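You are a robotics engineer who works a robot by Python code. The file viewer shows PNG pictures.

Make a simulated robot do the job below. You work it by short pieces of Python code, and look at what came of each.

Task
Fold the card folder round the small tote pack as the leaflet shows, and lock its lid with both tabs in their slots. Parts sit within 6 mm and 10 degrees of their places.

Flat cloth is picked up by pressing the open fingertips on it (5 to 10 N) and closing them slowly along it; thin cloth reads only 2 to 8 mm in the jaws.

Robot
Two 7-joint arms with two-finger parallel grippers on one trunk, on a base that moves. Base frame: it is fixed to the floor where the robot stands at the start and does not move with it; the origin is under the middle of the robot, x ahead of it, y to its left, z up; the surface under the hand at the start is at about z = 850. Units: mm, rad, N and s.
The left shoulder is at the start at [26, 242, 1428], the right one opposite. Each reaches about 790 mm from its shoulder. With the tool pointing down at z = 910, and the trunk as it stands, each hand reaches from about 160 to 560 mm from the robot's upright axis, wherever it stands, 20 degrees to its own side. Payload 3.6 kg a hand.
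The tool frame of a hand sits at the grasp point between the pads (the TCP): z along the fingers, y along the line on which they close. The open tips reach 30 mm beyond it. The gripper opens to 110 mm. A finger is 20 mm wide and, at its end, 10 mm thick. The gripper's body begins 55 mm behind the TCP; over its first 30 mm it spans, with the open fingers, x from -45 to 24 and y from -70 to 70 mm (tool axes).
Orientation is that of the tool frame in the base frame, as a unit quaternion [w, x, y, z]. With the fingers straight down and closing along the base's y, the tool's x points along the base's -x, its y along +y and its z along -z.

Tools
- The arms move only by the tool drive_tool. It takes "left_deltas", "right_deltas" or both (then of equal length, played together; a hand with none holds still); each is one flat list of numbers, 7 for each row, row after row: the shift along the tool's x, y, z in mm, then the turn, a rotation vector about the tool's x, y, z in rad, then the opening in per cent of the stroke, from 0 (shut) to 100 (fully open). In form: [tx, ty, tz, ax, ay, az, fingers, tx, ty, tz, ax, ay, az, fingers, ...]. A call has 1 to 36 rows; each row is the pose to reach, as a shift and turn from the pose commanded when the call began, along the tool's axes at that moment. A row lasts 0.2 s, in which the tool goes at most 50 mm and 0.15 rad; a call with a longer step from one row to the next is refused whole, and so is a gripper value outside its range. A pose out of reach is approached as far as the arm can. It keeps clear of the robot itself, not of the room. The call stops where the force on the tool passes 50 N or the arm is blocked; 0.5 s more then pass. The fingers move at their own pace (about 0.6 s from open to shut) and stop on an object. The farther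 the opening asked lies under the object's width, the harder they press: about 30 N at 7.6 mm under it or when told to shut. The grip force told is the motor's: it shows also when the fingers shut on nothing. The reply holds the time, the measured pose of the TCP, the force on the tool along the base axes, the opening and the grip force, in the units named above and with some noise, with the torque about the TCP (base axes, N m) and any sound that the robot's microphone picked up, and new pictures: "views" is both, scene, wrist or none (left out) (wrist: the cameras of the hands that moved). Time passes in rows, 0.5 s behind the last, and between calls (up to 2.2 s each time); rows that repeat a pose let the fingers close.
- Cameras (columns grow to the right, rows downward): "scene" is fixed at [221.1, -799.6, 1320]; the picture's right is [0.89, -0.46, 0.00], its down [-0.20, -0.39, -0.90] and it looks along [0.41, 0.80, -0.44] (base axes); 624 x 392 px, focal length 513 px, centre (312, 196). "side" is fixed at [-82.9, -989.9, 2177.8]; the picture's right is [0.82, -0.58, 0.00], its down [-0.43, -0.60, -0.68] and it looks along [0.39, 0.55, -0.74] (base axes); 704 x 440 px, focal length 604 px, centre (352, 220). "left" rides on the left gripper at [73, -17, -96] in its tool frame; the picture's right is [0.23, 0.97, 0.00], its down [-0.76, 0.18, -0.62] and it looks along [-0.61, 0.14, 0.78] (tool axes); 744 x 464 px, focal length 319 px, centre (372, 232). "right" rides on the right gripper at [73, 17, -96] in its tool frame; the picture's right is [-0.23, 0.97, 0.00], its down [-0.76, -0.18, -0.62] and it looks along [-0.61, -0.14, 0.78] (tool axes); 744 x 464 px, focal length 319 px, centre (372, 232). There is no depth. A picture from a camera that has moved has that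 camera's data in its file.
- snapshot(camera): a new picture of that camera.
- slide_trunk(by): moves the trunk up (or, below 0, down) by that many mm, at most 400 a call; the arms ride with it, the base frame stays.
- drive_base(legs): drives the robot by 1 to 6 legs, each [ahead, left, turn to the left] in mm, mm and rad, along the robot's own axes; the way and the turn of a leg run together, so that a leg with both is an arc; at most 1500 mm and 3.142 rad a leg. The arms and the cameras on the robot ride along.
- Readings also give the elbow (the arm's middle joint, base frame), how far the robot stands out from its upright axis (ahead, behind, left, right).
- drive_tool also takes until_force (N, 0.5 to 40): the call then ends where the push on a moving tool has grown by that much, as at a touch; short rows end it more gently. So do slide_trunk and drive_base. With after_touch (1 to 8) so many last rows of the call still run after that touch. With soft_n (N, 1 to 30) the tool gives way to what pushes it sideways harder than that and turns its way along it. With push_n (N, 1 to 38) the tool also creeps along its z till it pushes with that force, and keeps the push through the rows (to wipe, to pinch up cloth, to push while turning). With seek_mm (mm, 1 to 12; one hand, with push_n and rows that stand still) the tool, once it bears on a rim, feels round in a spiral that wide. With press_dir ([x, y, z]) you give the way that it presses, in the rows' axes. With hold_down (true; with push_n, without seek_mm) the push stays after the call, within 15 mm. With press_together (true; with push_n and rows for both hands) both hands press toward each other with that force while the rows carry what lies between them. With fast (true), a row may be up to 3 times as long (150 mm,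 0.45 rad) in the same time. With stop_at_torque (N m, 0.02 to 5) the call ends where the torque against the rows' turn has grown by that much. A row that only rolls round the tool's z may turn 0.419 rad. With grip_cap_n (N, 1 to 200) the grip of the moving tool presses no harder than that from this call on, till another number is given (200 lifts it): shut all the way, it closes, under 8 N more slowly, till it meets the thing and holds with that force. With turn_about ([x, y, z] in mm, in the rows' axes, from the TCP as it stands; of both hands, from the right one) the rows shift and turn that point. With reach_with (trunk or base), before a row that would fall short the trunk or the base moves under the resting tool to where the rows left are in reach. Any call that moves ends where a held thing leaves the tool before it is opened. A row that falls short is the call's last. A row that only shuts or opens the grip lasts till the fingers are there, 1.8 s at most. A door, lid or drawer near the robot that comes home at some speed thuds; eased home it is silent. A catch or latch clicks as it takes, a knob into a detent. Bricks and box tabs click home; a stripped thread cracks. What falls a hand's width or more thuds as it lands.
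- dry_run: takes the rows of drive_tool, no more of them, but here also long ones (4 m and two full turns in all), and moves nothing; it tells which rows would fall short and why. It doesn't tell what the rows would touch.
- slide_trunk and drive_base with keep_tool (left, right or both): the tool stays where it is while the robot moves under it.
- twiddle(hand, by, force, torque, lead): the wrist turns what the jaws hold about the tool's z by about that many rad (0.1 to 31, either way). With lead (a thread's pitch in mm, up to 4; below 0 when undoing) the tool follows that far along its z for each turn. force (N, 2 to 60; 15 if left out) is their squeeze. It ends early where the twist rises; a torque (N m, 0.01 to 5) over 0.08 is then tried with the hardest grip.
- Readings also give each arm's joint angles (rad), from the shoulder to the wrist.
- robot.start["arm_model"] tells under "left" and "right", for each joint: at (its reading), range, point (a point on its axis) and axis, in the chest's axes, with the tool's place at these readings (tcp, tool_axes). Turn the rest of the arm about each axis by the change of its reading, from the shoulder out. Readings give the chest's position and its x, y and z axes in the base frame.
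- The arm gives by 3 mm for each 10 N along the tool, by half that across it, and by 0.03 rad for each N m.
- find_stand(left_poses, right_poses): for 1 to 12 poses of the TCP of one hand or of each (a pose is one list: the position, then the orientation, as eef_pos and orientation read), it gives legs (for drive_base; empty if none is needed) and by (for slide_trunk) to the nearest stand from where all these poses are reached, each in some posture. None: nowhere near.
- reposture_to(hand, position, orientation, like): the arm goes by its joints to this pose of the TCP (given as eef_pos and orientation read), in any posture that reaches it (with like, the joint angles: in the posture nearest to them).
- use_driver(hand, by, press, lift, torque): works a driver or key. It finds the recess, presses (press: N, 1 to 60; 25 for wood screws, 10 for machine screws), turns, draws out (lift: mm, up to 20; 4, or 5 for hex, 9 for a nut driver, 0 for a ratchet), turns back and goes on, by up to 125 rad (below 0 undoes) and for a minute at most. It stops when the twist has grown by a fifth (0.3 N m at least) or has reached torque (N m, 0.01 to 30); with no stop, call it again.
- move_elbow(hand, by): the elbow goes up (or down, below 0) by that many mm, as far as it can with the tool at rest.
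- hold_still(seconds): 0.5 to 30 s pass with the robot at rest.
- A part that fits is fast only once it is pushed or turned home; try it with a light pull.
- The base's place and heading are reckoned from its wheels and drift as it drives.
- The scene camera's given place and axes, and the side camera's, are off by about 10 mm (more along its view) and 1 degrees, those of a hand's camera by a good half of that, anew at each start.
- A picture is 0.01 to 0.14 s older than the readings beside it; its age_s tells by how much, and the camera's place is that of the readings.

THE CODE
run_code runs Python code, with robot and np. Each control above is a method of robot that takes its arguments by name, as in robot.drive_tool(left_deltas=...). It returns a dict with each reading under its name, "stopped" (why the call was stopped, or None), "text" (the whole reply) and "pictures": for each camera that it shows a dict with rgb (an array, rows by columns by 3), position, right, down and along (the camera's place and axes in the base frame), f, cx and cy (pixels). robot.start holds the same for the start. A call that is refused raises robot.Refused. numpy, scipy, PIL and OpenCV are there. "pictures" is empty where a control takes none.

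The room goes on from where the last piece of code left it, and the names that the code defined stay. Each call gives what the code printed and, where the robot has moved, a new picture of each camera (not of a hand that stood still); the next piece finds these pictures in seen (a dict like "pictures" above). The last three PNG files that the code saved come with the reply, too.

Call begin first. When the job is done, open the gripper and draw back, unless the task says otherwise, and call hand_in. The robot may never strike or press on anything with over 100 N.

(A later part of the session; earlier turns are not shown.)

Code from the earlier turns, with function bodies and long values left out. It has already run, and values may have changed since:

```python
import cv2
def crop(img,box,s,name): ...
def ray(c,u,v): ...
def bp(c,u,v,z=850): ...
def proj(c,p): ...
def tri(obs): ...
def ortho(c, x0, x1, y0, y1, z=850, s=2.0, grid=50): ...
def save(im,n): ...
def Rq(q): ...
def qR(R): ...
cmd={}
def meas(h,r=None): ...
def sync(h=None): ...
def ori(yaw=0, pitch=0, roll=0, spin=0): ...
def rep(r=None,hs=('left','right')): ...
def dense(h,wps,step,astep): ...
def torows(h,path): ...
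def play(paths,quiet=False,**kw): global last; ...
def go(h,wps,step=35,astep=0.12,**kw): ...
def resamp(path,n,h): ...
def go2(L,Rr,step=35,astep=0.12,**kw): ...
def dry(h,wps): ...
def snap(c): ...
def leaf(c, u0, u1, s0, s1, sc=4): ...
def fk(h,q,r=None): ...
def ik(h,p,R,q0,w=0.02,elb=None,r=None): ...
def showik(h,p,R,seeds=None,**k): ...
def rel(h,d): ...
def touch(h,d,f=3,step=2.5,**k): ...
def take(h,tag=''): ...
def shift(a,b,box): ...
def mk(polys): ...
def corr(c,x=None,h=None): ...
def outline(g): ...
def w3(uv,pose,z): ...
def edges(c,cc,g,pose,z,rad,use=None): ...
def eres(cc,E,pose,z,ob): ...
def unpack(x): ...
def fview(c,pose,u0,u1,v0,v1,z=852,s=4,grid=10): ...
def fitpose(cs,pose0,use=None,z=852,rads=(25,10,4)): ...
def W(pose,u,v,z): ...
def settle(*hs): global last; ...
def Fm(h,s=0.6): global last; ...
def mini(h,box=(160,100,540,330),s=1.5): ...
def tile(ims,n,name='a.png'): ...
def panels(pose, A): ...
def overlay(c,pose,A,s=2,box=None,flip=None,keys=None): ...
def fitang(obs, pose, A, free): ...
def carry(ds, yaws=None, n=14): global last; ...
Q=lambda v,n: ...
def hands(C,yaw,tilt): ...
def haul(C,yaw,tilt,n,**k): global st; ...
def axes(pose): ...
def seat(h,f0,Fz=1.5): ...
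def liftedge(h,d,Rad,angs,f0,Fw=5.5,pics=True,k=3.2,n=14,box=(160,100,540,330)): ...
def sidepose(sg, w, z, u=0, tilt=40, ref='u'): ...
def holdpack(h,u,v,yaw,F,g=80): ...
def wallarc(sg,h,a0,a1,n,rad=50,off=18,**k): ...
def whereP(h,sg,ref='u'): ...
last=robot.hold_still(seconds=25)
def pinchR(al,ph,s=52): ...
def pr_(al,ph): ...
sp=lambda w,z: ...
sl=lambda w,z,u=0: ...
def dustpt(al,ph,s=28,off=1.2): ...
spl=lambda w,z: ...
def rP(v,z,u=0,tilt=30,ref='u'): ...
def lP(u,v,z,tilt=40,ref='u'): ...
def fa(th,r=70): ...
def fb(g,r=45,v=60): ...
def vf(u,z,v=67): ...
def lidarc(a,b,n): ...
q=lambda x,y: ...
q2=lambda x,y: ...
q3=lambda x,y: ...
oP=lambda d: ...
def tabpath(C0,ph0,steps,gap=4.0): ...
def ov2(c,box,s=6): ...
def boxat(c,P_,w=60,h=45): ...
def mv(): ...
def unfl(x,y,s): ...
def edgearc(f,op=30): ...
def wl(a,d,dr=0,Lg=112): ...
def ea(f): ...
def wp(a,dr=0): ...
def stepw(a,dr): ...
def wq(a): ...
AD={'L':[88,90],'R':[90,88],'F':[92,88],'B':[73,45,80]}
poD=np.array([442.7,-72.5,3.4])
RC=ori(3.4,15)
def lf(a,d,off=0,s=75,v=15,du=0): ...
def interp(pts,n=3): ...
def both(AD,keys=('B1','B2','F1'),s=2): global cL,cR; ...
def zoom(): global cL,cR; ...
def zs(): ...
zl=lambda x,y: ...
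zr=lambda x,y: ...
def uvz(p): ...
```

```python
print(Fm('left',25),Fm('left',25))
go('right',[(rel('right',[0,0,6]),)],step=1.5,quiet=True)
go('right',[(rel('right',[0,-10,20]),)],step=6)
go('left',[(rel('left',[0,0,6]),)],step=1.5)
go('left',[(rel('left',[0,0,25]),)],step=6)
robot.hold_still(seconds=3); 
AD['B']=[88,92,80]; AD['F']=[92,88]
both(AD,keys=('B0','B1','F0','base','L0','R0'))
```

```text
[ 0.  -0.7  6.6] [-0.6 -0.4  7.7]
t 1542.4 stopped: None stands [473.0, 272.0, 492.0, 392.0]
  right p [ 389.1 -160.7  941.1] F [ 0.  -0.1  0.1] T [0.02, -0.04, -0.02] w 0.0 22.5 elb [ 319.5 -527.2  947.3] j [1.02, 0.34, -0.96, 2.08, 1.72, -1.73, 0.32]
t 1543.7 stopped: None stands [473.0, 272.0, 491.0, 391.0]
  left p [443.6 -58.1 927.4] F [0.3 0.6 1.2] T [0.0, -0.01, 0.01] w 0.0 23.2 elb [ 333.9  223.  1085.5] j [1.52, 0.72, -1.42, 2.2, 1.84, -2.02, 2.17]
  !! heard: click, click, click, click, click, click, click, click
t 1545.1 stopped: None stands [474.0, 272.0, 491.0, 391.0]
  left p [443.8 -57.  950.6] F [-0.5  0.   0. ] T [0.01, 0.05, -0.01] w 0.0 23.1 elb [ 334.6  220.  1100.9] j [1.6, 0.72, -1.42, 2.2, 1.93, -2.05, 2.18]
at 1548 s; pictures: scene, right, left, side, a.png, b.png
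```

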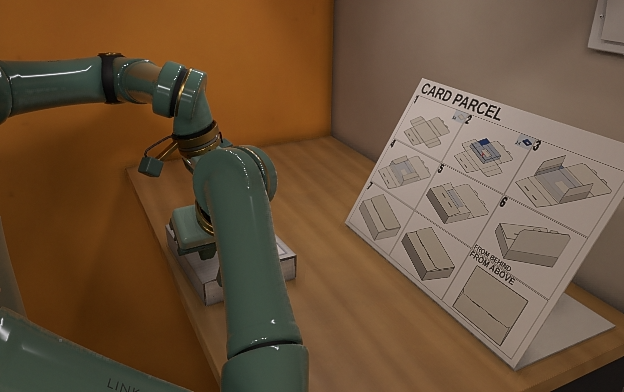

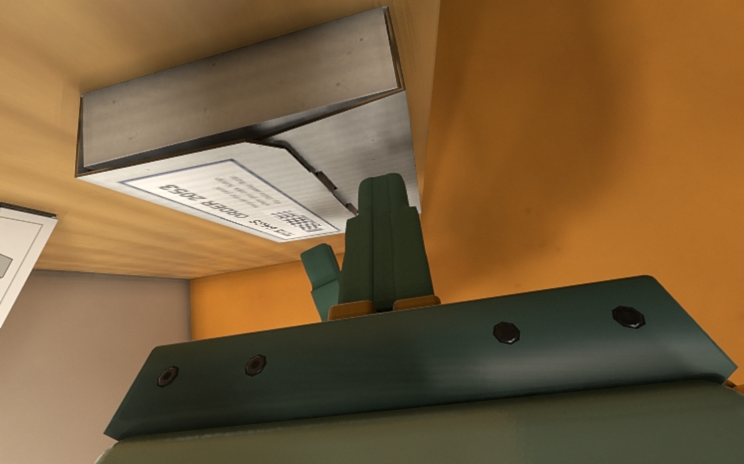

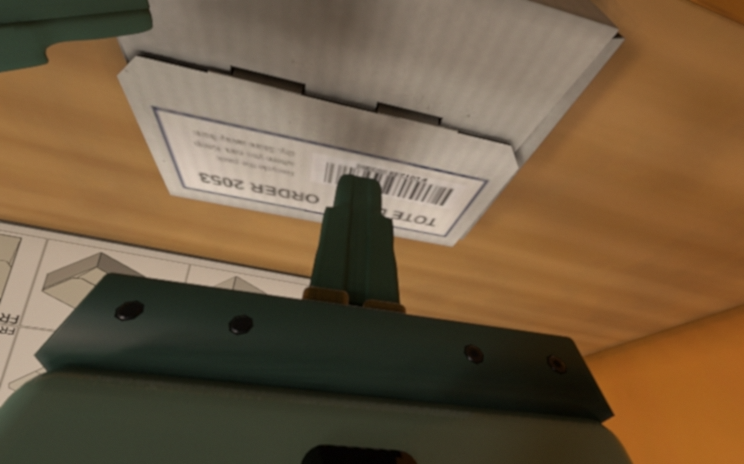

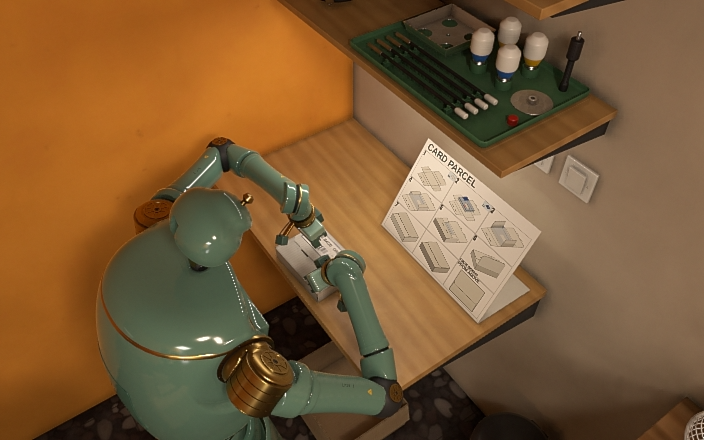

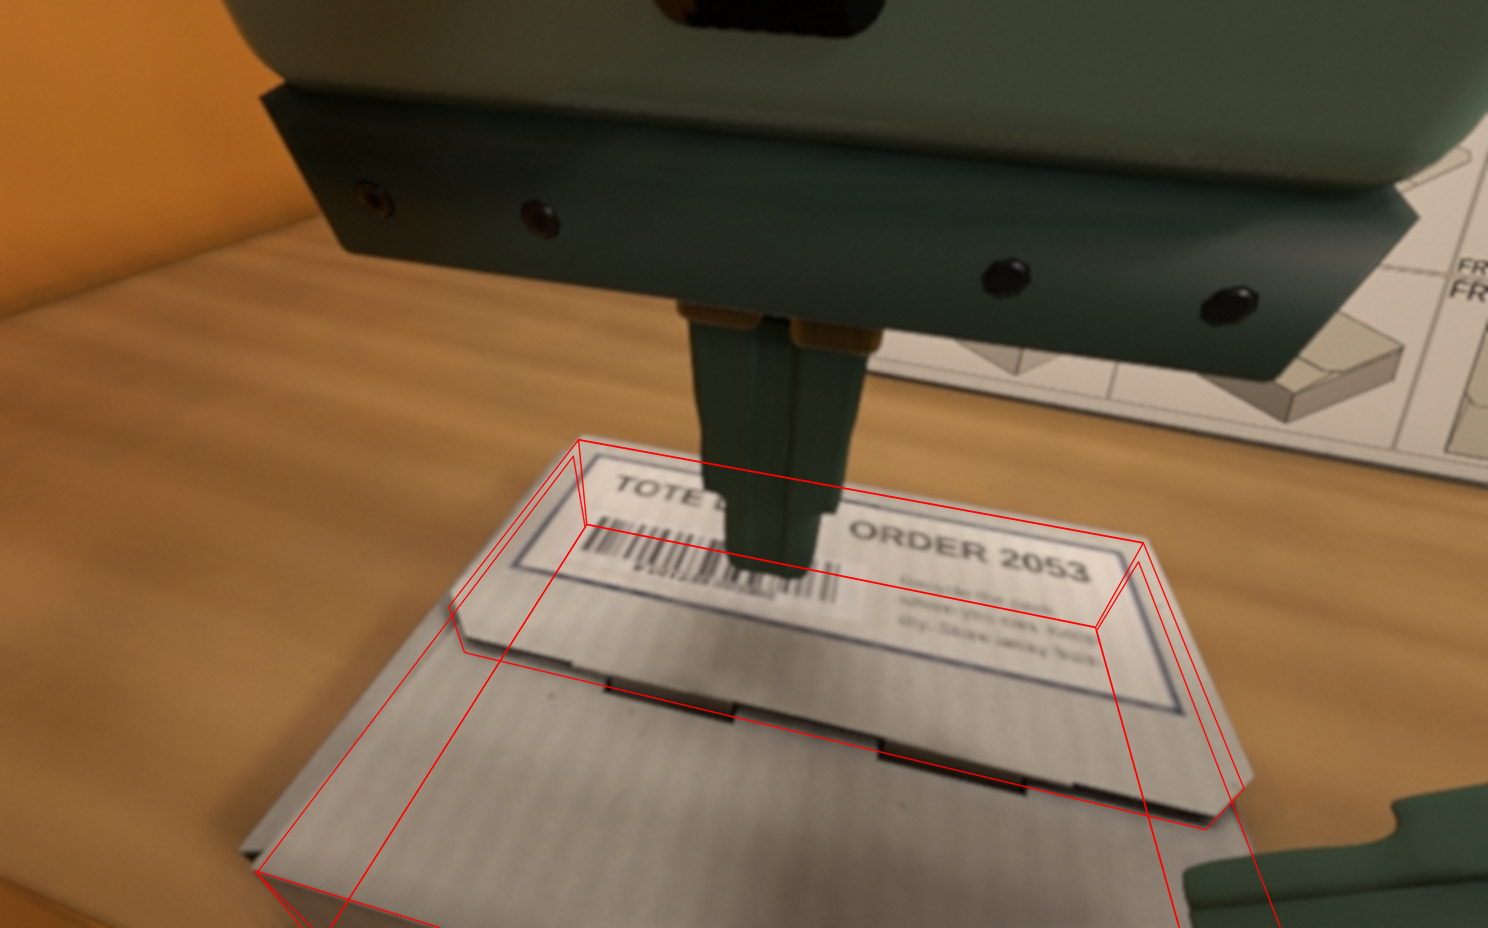

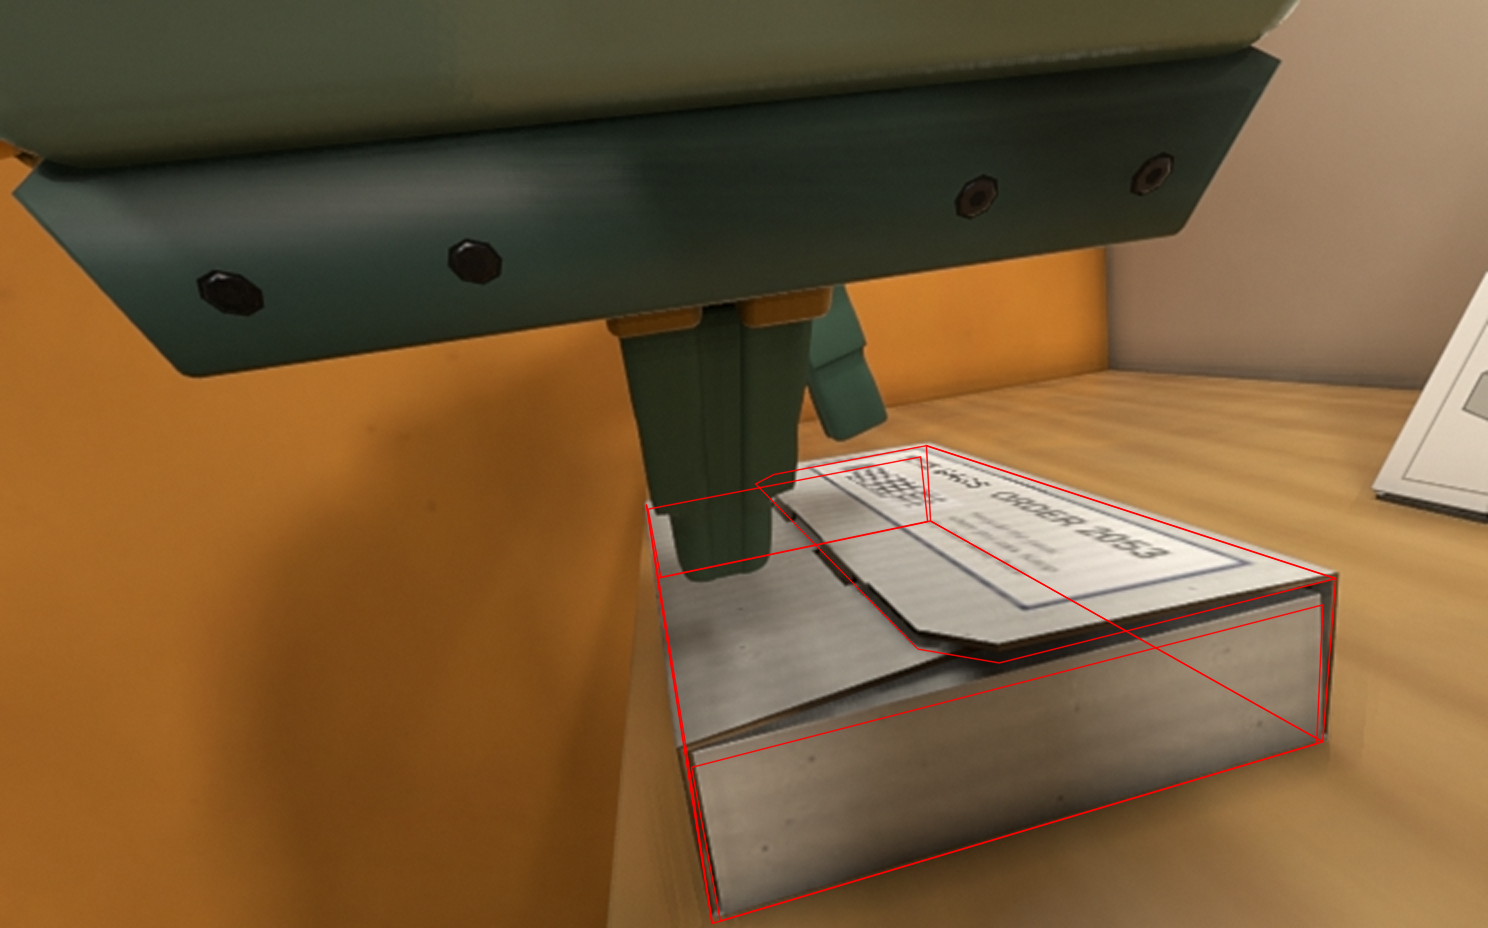

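```python
def snd(r): return [l for l in r['text'].split('\n') if 'heard' in l]
ims=[]
for k in range(3):
    r=robot.hold_still(seconds=10); print(r['t'],snd(r))
    cL=take('left'); cR=take('right')
    ims.append(np.hstack([overlay(cL,poD,None,s=3,box=(200,40,480,150),flip=True),overlay(cR,poD,None,s=3,box=(240,120,380,230),flip=True)]))
save(np.vstack(ims),'a.png')
```

```text
1558.1 []
1568.1 []
1578.1 []
at 1578 s; pictures: scene, side, a.png
```

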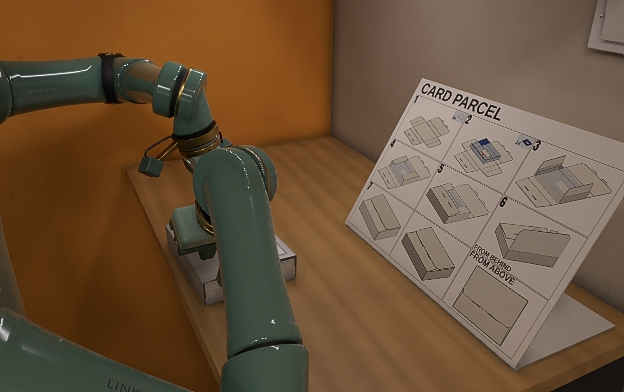

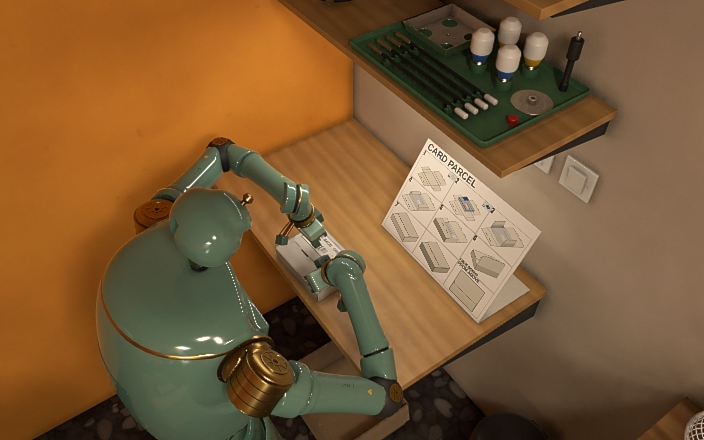

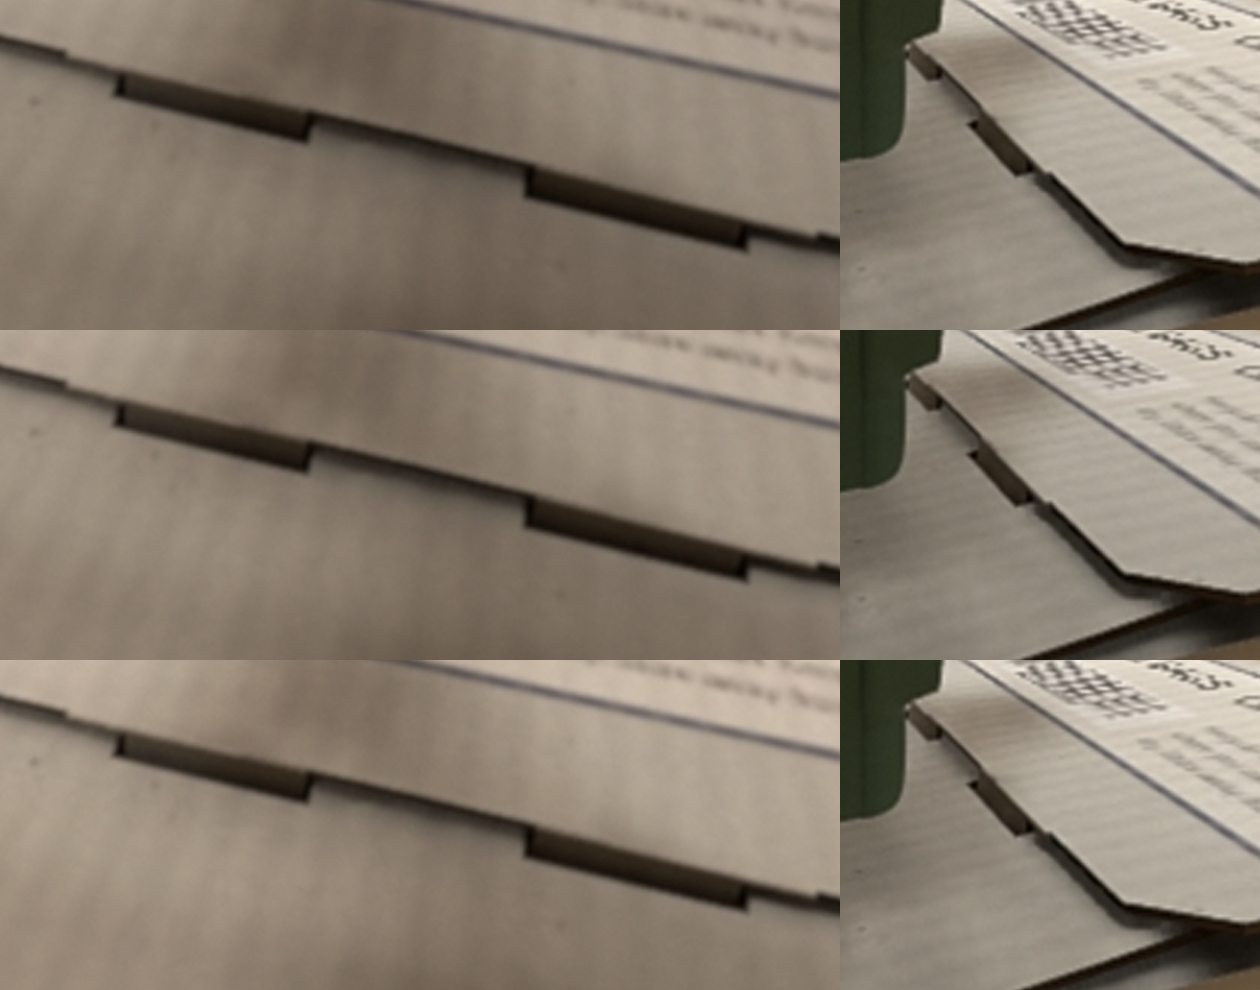

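```python
go('left',[lf(89,175,du=-1.0)],step=6,quiet=True)
ims=[]
for d in (176.5,177.5,178.5,179.5,180.5,181.5,182.5):
    go('left',[lf(89,d,du=-1.0)],step=1.5,quiet=True); s1=snd(last)
    F=Fm('left'); print(d,last['left_eef_pos'][2],F,s1,snd(last))
    cL=take('left'); ims.append(overlay(cL,poD,None,s=2.2,box=(200,70,480,170),flip=True))
tile(ims,2)
```

```text
176.5 929.5 [ 0.1  0.6 -0.8] [] []
177.5 927.8 [-0.1  0.5 -0.3] [] []
178.5 926.8 [ 0.1 -0.5  0.3] [] []
179.5 926.8 [-0.4  0.4  1.2] [] []
180.5 925.4 [-1.7 -0.8  1.8] [] []
181.5 924.3 [-2.4 -0.2  2.3] [] []
182.5 924.1 [ 0.9 -0.9  3.9] ['heard: click, click'] []
at 1587 s; pictures: scene, left, side, a.png
```

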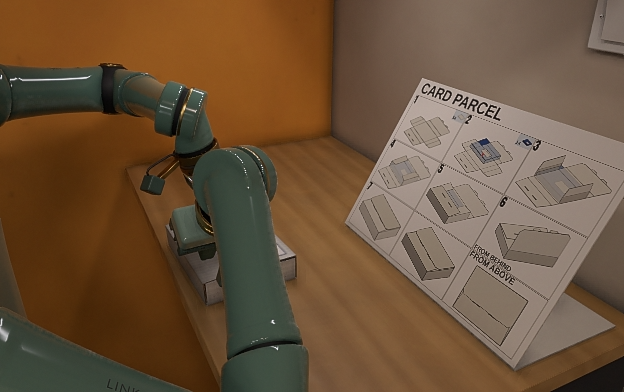

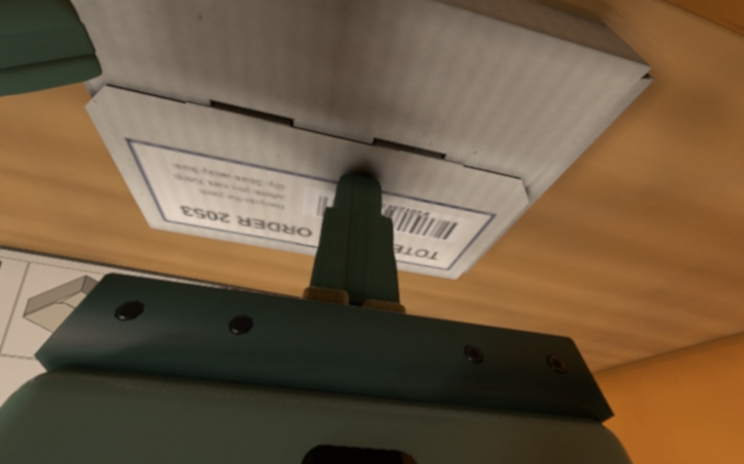

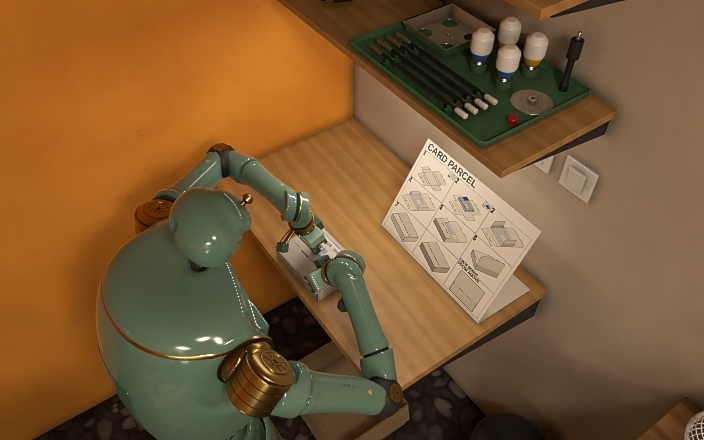

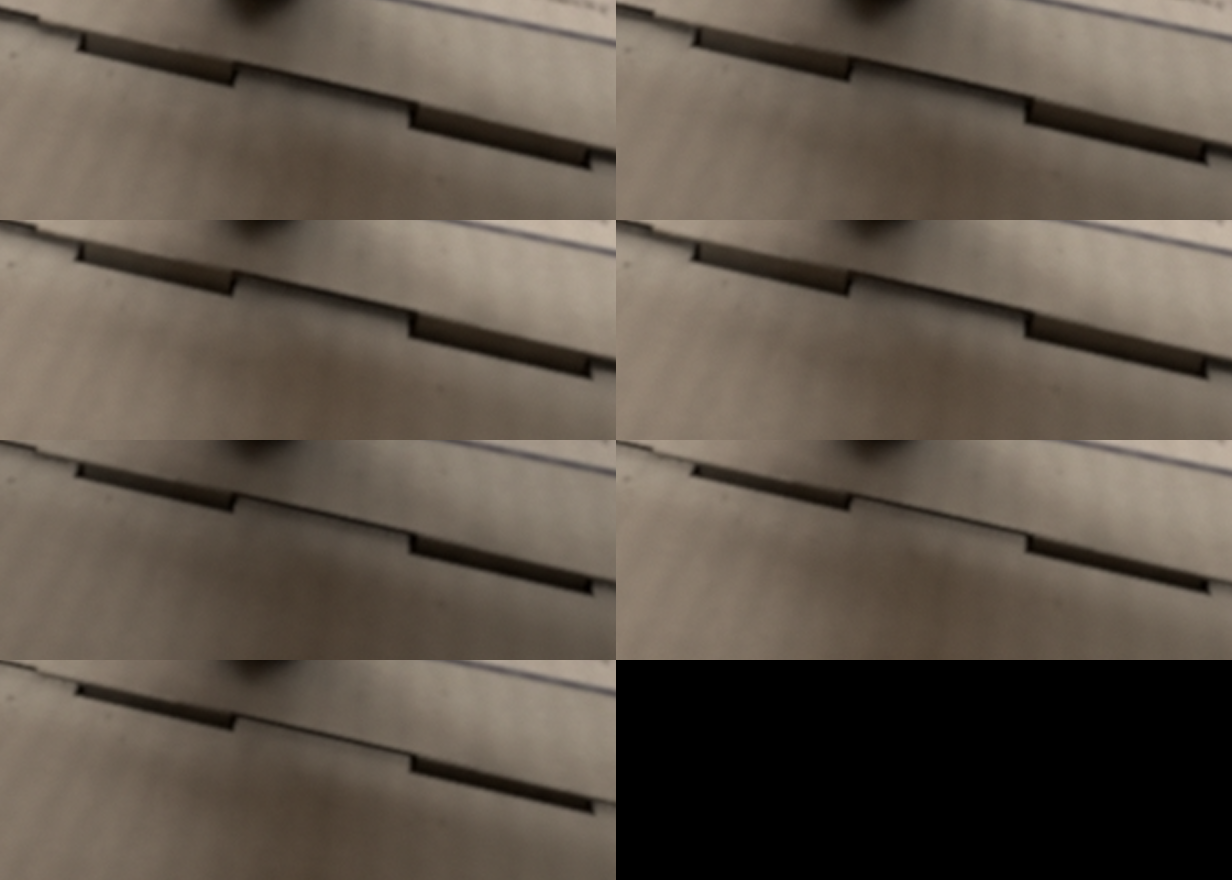

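```python
ims=[]
for d in (183.5,184.5,185.5,184,183,182.3,181.6,181,180.4,179.8,179.2,178.5):
    go('left',[lf(89,d,du=-1.0)],step=1.5,quiet=True); s1=snd(last)
    F=Fm('left',1.5); print(d,last['left_eef_pos'][2],F,s1,snd(last))
    cL=take('left'); im=overlay(cL,poD,None,s=2.2,box=(200,80,480,170),flip=True); cv2.putText(im,str(d),(5,190),0,0.6,(255,255,0),1); ims.append(im)
tile(ims,2)
```

```text
183.5 923.9 [-1.7  0.4  8.2] [] []
184.5 923.7 [-0.2  1.4 10.1] [] []
185.5 923.6 [-0.3  0.7 11.8] [] []
184 923.7 [-1.1  0.5  8.9] [] []
183 923.8 [ 0.  -1.6  6.1] [] []
182.3 924.0 [-1.2  1.6  3.8] [] []
181.6 924.1 [-0.1  0.   2.2] ['heard: click, click, click, click'] []
181 924.1 [ 1.  -0.2  1.7] [] []
180.4 924.2 [-0.3 -0.7  1.2] [] []
179.8 925.7 [-0.7  0.   0.8] [] []
179.2 926.4 [0.8 0.3 0.6] [] []
178.5 927.8 [ 0.2  0.  -0.2] [] []
at 1611 s; pictures: scene, left, side, a.png
```

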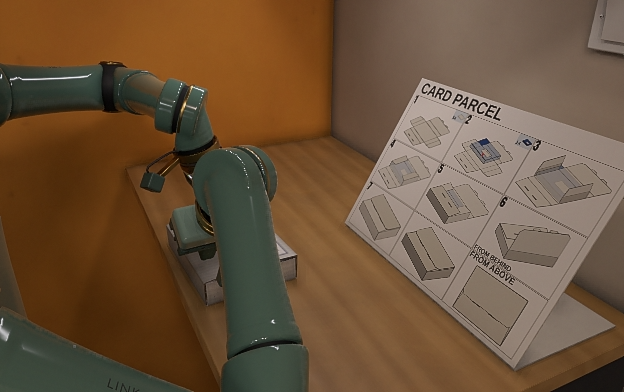

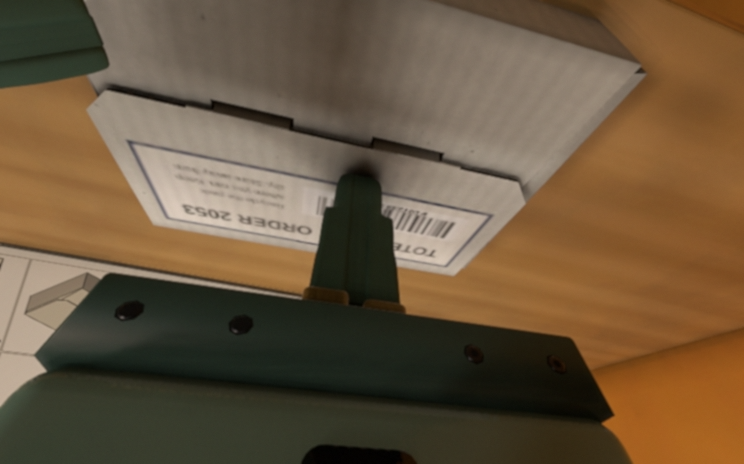

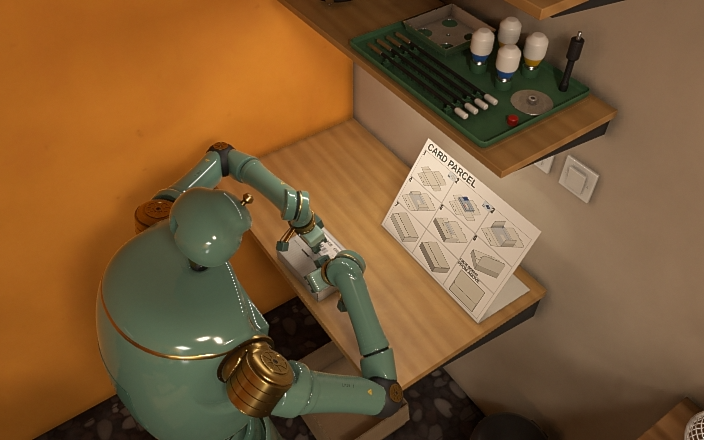

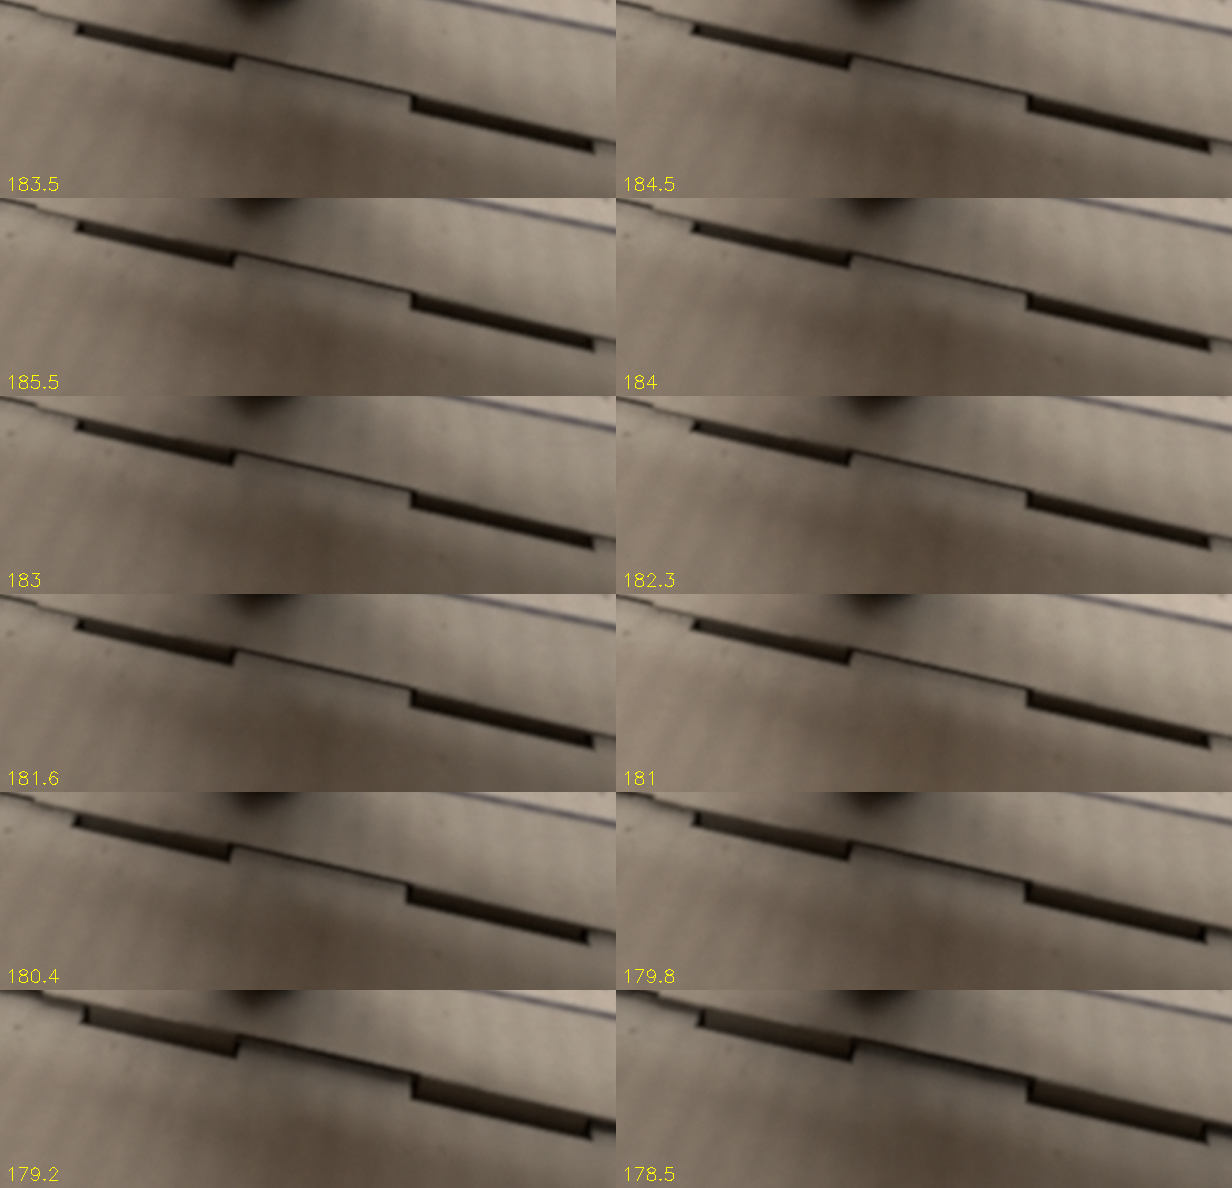

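```python
go('left',[(rel('left',[0,0,25]),)],step=6,quiet=True); print(snd(last))
v1=W(poD,-45,98,935)
go('left',[(W(poD,0,60,965),RC,100),(W(poD,-20,82,945),ori(3.4,15),100)])
robot.hold_still(seconds=1); cA=take('left')
go('left',[(W(poD,-10,110,965),ori(3.4-45,20),100),(W(poD,0,120,935),ori(3.4-90,35),100)])
robot.hold_still(seconds=1); cB=take('left')
AE={'L':[85,92],'R':[92,85],'F':[89,88],'B':[88,89.5,80]}
save(overlay(cA,poD,AE,s=2,flip=True,keys=('B0','B1','F0','base','L0')),'a.png'); save(overlay(cB,poD,AE,s=2,flip=True,keys=('B0','B1','F0','base','L0')),'b.png')
```

```text
[]
t 1613.2 stopped: None stands [452.0, 272.0, 552.0, 391.0]
  left p [419.7  10.5 944.8] F [-0.2  0.5 -0.7] T [0.01, 0.0, 0.03] w 110.2 0.0 elb [ 279.2  281.9 1101.2] j [1.51, 0.98, -1.35, 2.35, 1.88, -1.98, 2.03]
t 1617.4 stopped: None stands [508.0, 272.0, 601.0, 391.0]
  left p [436.3  48.1 935.1] F [ 0.6  0.4 -0.2] T [-0.01, 0.0, 0.02] w 110.2 0.1 elb [ 194.7  323.4 1080.6] j [1.09, 1.23, -0.96, 2.02, 2.25, -1.44, -0.46]
at 1618 s; pictures: scene, left, side, a.png, b.png
```

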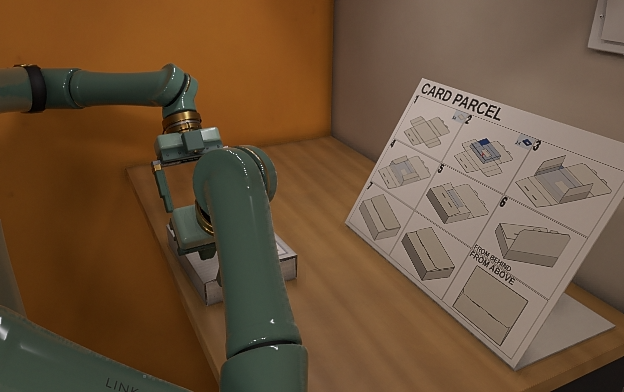

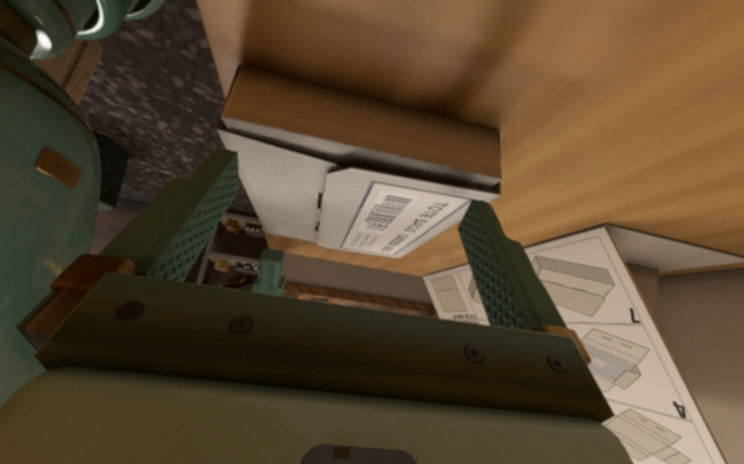

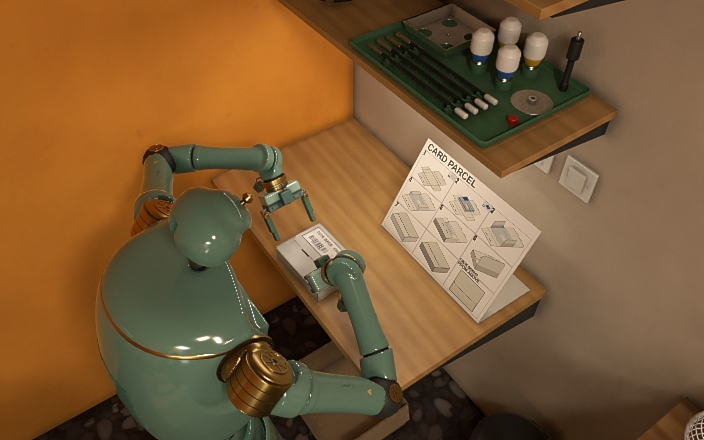

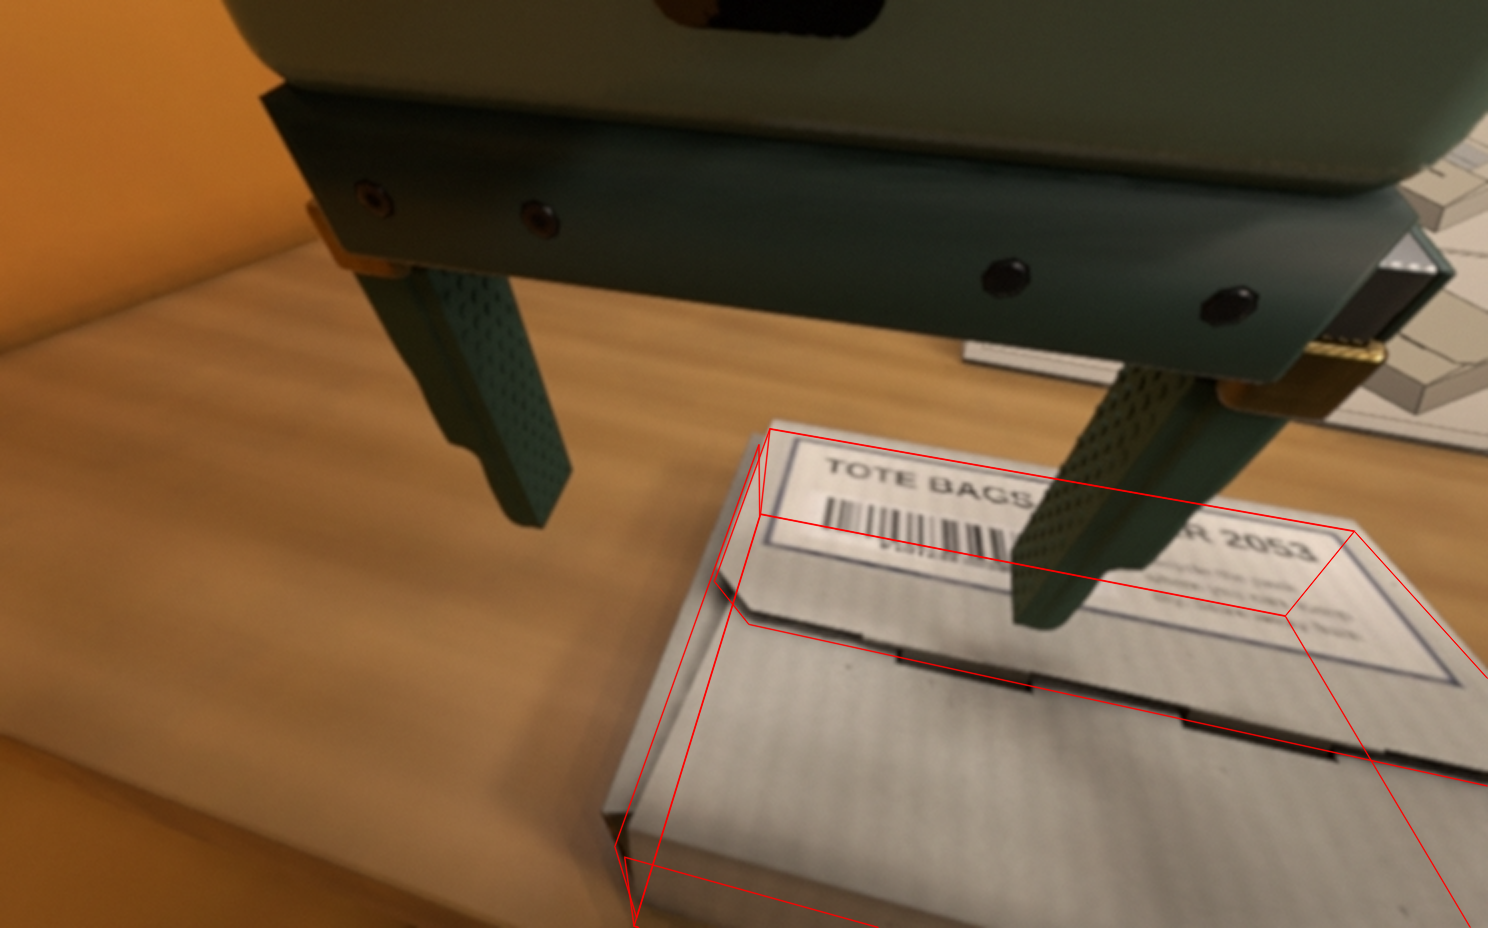

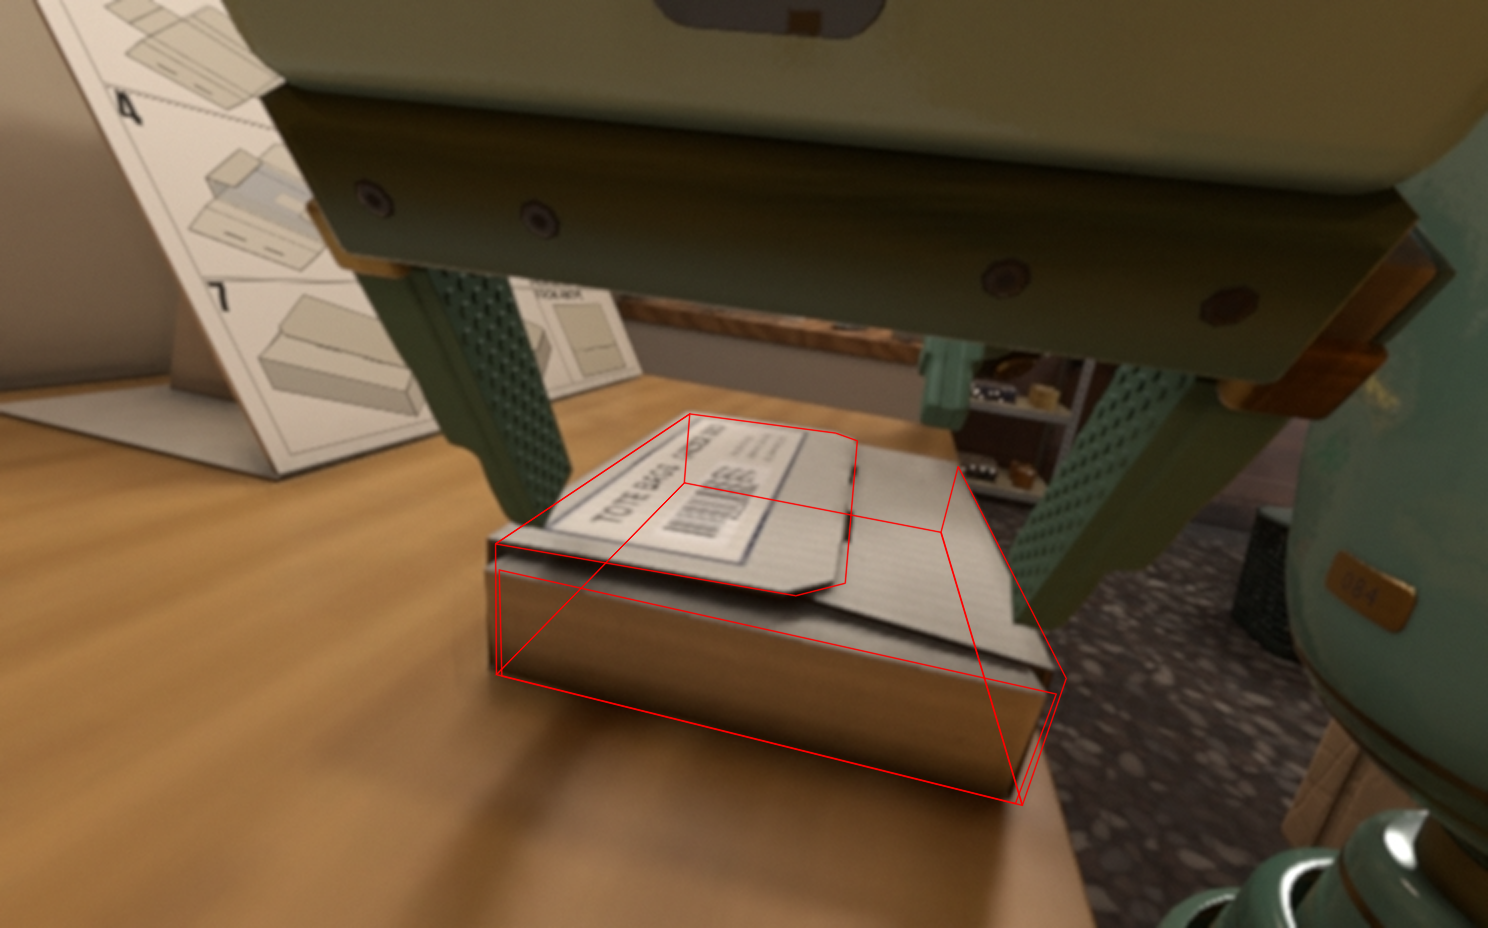

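```python
bx=(744-680/2-20,464-928/2,744-560/2+20,464-760/2)
save(np.hstack([overlay(cA,poD,None,s=6,box=(400,0,480,100),flip=True),overlay(cB,poD,None,s=6,box=(190,50,270,150),flip=True)]),'a.png')
f2=lambda c,x,y:(corr(c),*unfl(x,y,2))
for n,a,b in [('L wall top front',(603,812),(1046,695)),('slot panel corner',(631,826),(1055,667)),('L wall top back',(755,435),(486,567)),('lid back corner',(772,420),(488,538)),('lid chamfer',(718,570),(788,591)),('lid edge',(752,610),(835,580))]:
    p,e=tri([f2(cA,*a),f2(cB,*b)]); print(n,uvz(p),e)
for n,b in [('base FL',(1010,797)),('base BL',(490,668))]: print(n,uvz(bp(*f2(cB,*b),850)))
```

```text
L wall top front [-67.6 106.3  37.4] [array([ 0.8, -0.9]), array([0.8, 0.7])]
slot panel corner [-70.4  99.2  41.2] [array([ 1. , -1.2]), array([1.1, 0.8])]
L wall top back [ 74.7 104.2  37.1] [array([ 0.1, -0.5]), array([0.3, 0.7])]
lid back corner [77.7 98.7 42.9] [array([ 0.2, -0.7]), array([0.4, 1. ])]
lid chamfer [-4.9 98.7 46. ] [array([ 0.4, -0.9]), array([0.6, 0.9])]
lid edge [-16.1  87.   46.2] [array([ 0.5, -1. ]), array([0.7, 0.9])]
base FL [-71.6  95.5  -1. ]
base BL [77.8 95.4 -1. ]
at 1618 s; pictures: a.png
```

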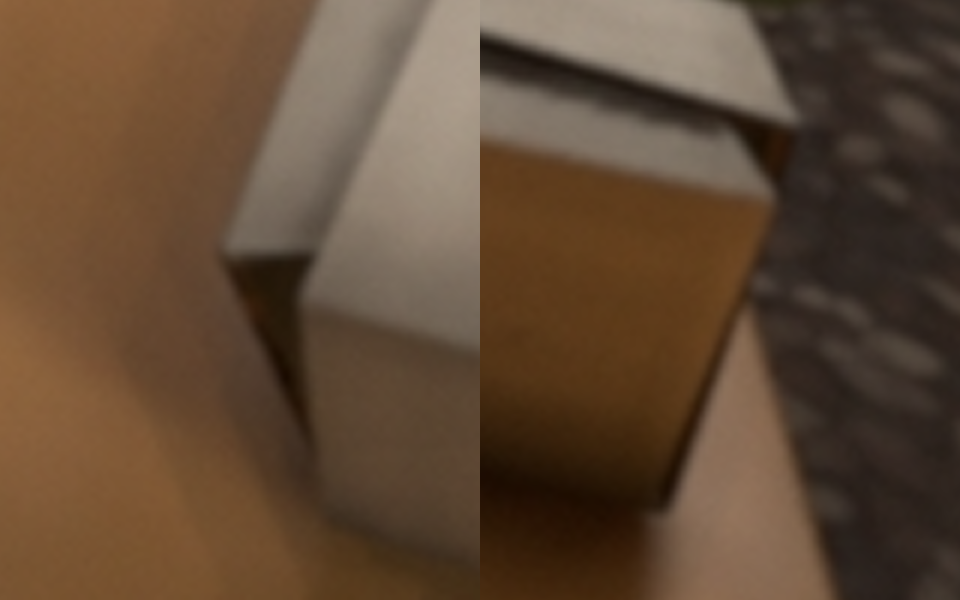

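```python
poD=np.array([446.2,-72.3,3.4]); pose=poD.copy(); udB,vdB=axes(poD); udir,vdir=udB,vdB
p,R=rP(-55,52,-72,40,'l')
go('right',[(p,R,0)],step=8,quiet=True)
p,R=rP(-55,37.5,-72,40,'l')
go('right',[(p,R,0)],step=1.5,until_force=9)
print(Fm('right'),snd(last))
p,R=lP(-15,125,40,30,'u'); p2,_=lP(-15,118,29,30,'u')
go('left',[(cmd['left'][0]+[0,25,5],cmd['left'][1],0),(p,R,0),(p2,R,0)],step=15)
cL=take('left'); save(overlay(cL,poD,AE,s=2,flip=True,keys=('B0','B1','F0','base','L0')),'a.png')
```

```text
resync right miss [-1.9 -0.1 -1.9] 0.005
t 1622.2 stopped: stopped in row 10 (right hand): the force on the tool changed by as much as was asked; the commanded pose now lies on the row's line, as far along as the tool got stands [508.0, 272.0, 602.0, 377.0]
  right p [ 380.2 -143.   919.3] F [0.8 0.2 2.1] T [0.06, -0.01, 0.0] w 0.0 21.5 elb [ 312.4 -511.1  937.7] j [0.97, 0.3, -1.0, 2.07, 1.63, -1.69, 0.29]
[-0.6  0.1  1.5] []
t 1624.4 stopped: None stands [480.0, 272.0, 605.0, 376.0]
  left p [422.1  67.4 899.7] F [-0.3  0.  -0.1] T [0.0, 0.0, -0.03] w 0.0 23.2 elb [ 180.6  327.7 1076.1] j [1.02, 1.28, -0.99, 2.04, 2.15, -1.41, -0.48]
at 1624 s; pictures: scene, right, left, side, a.png
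```

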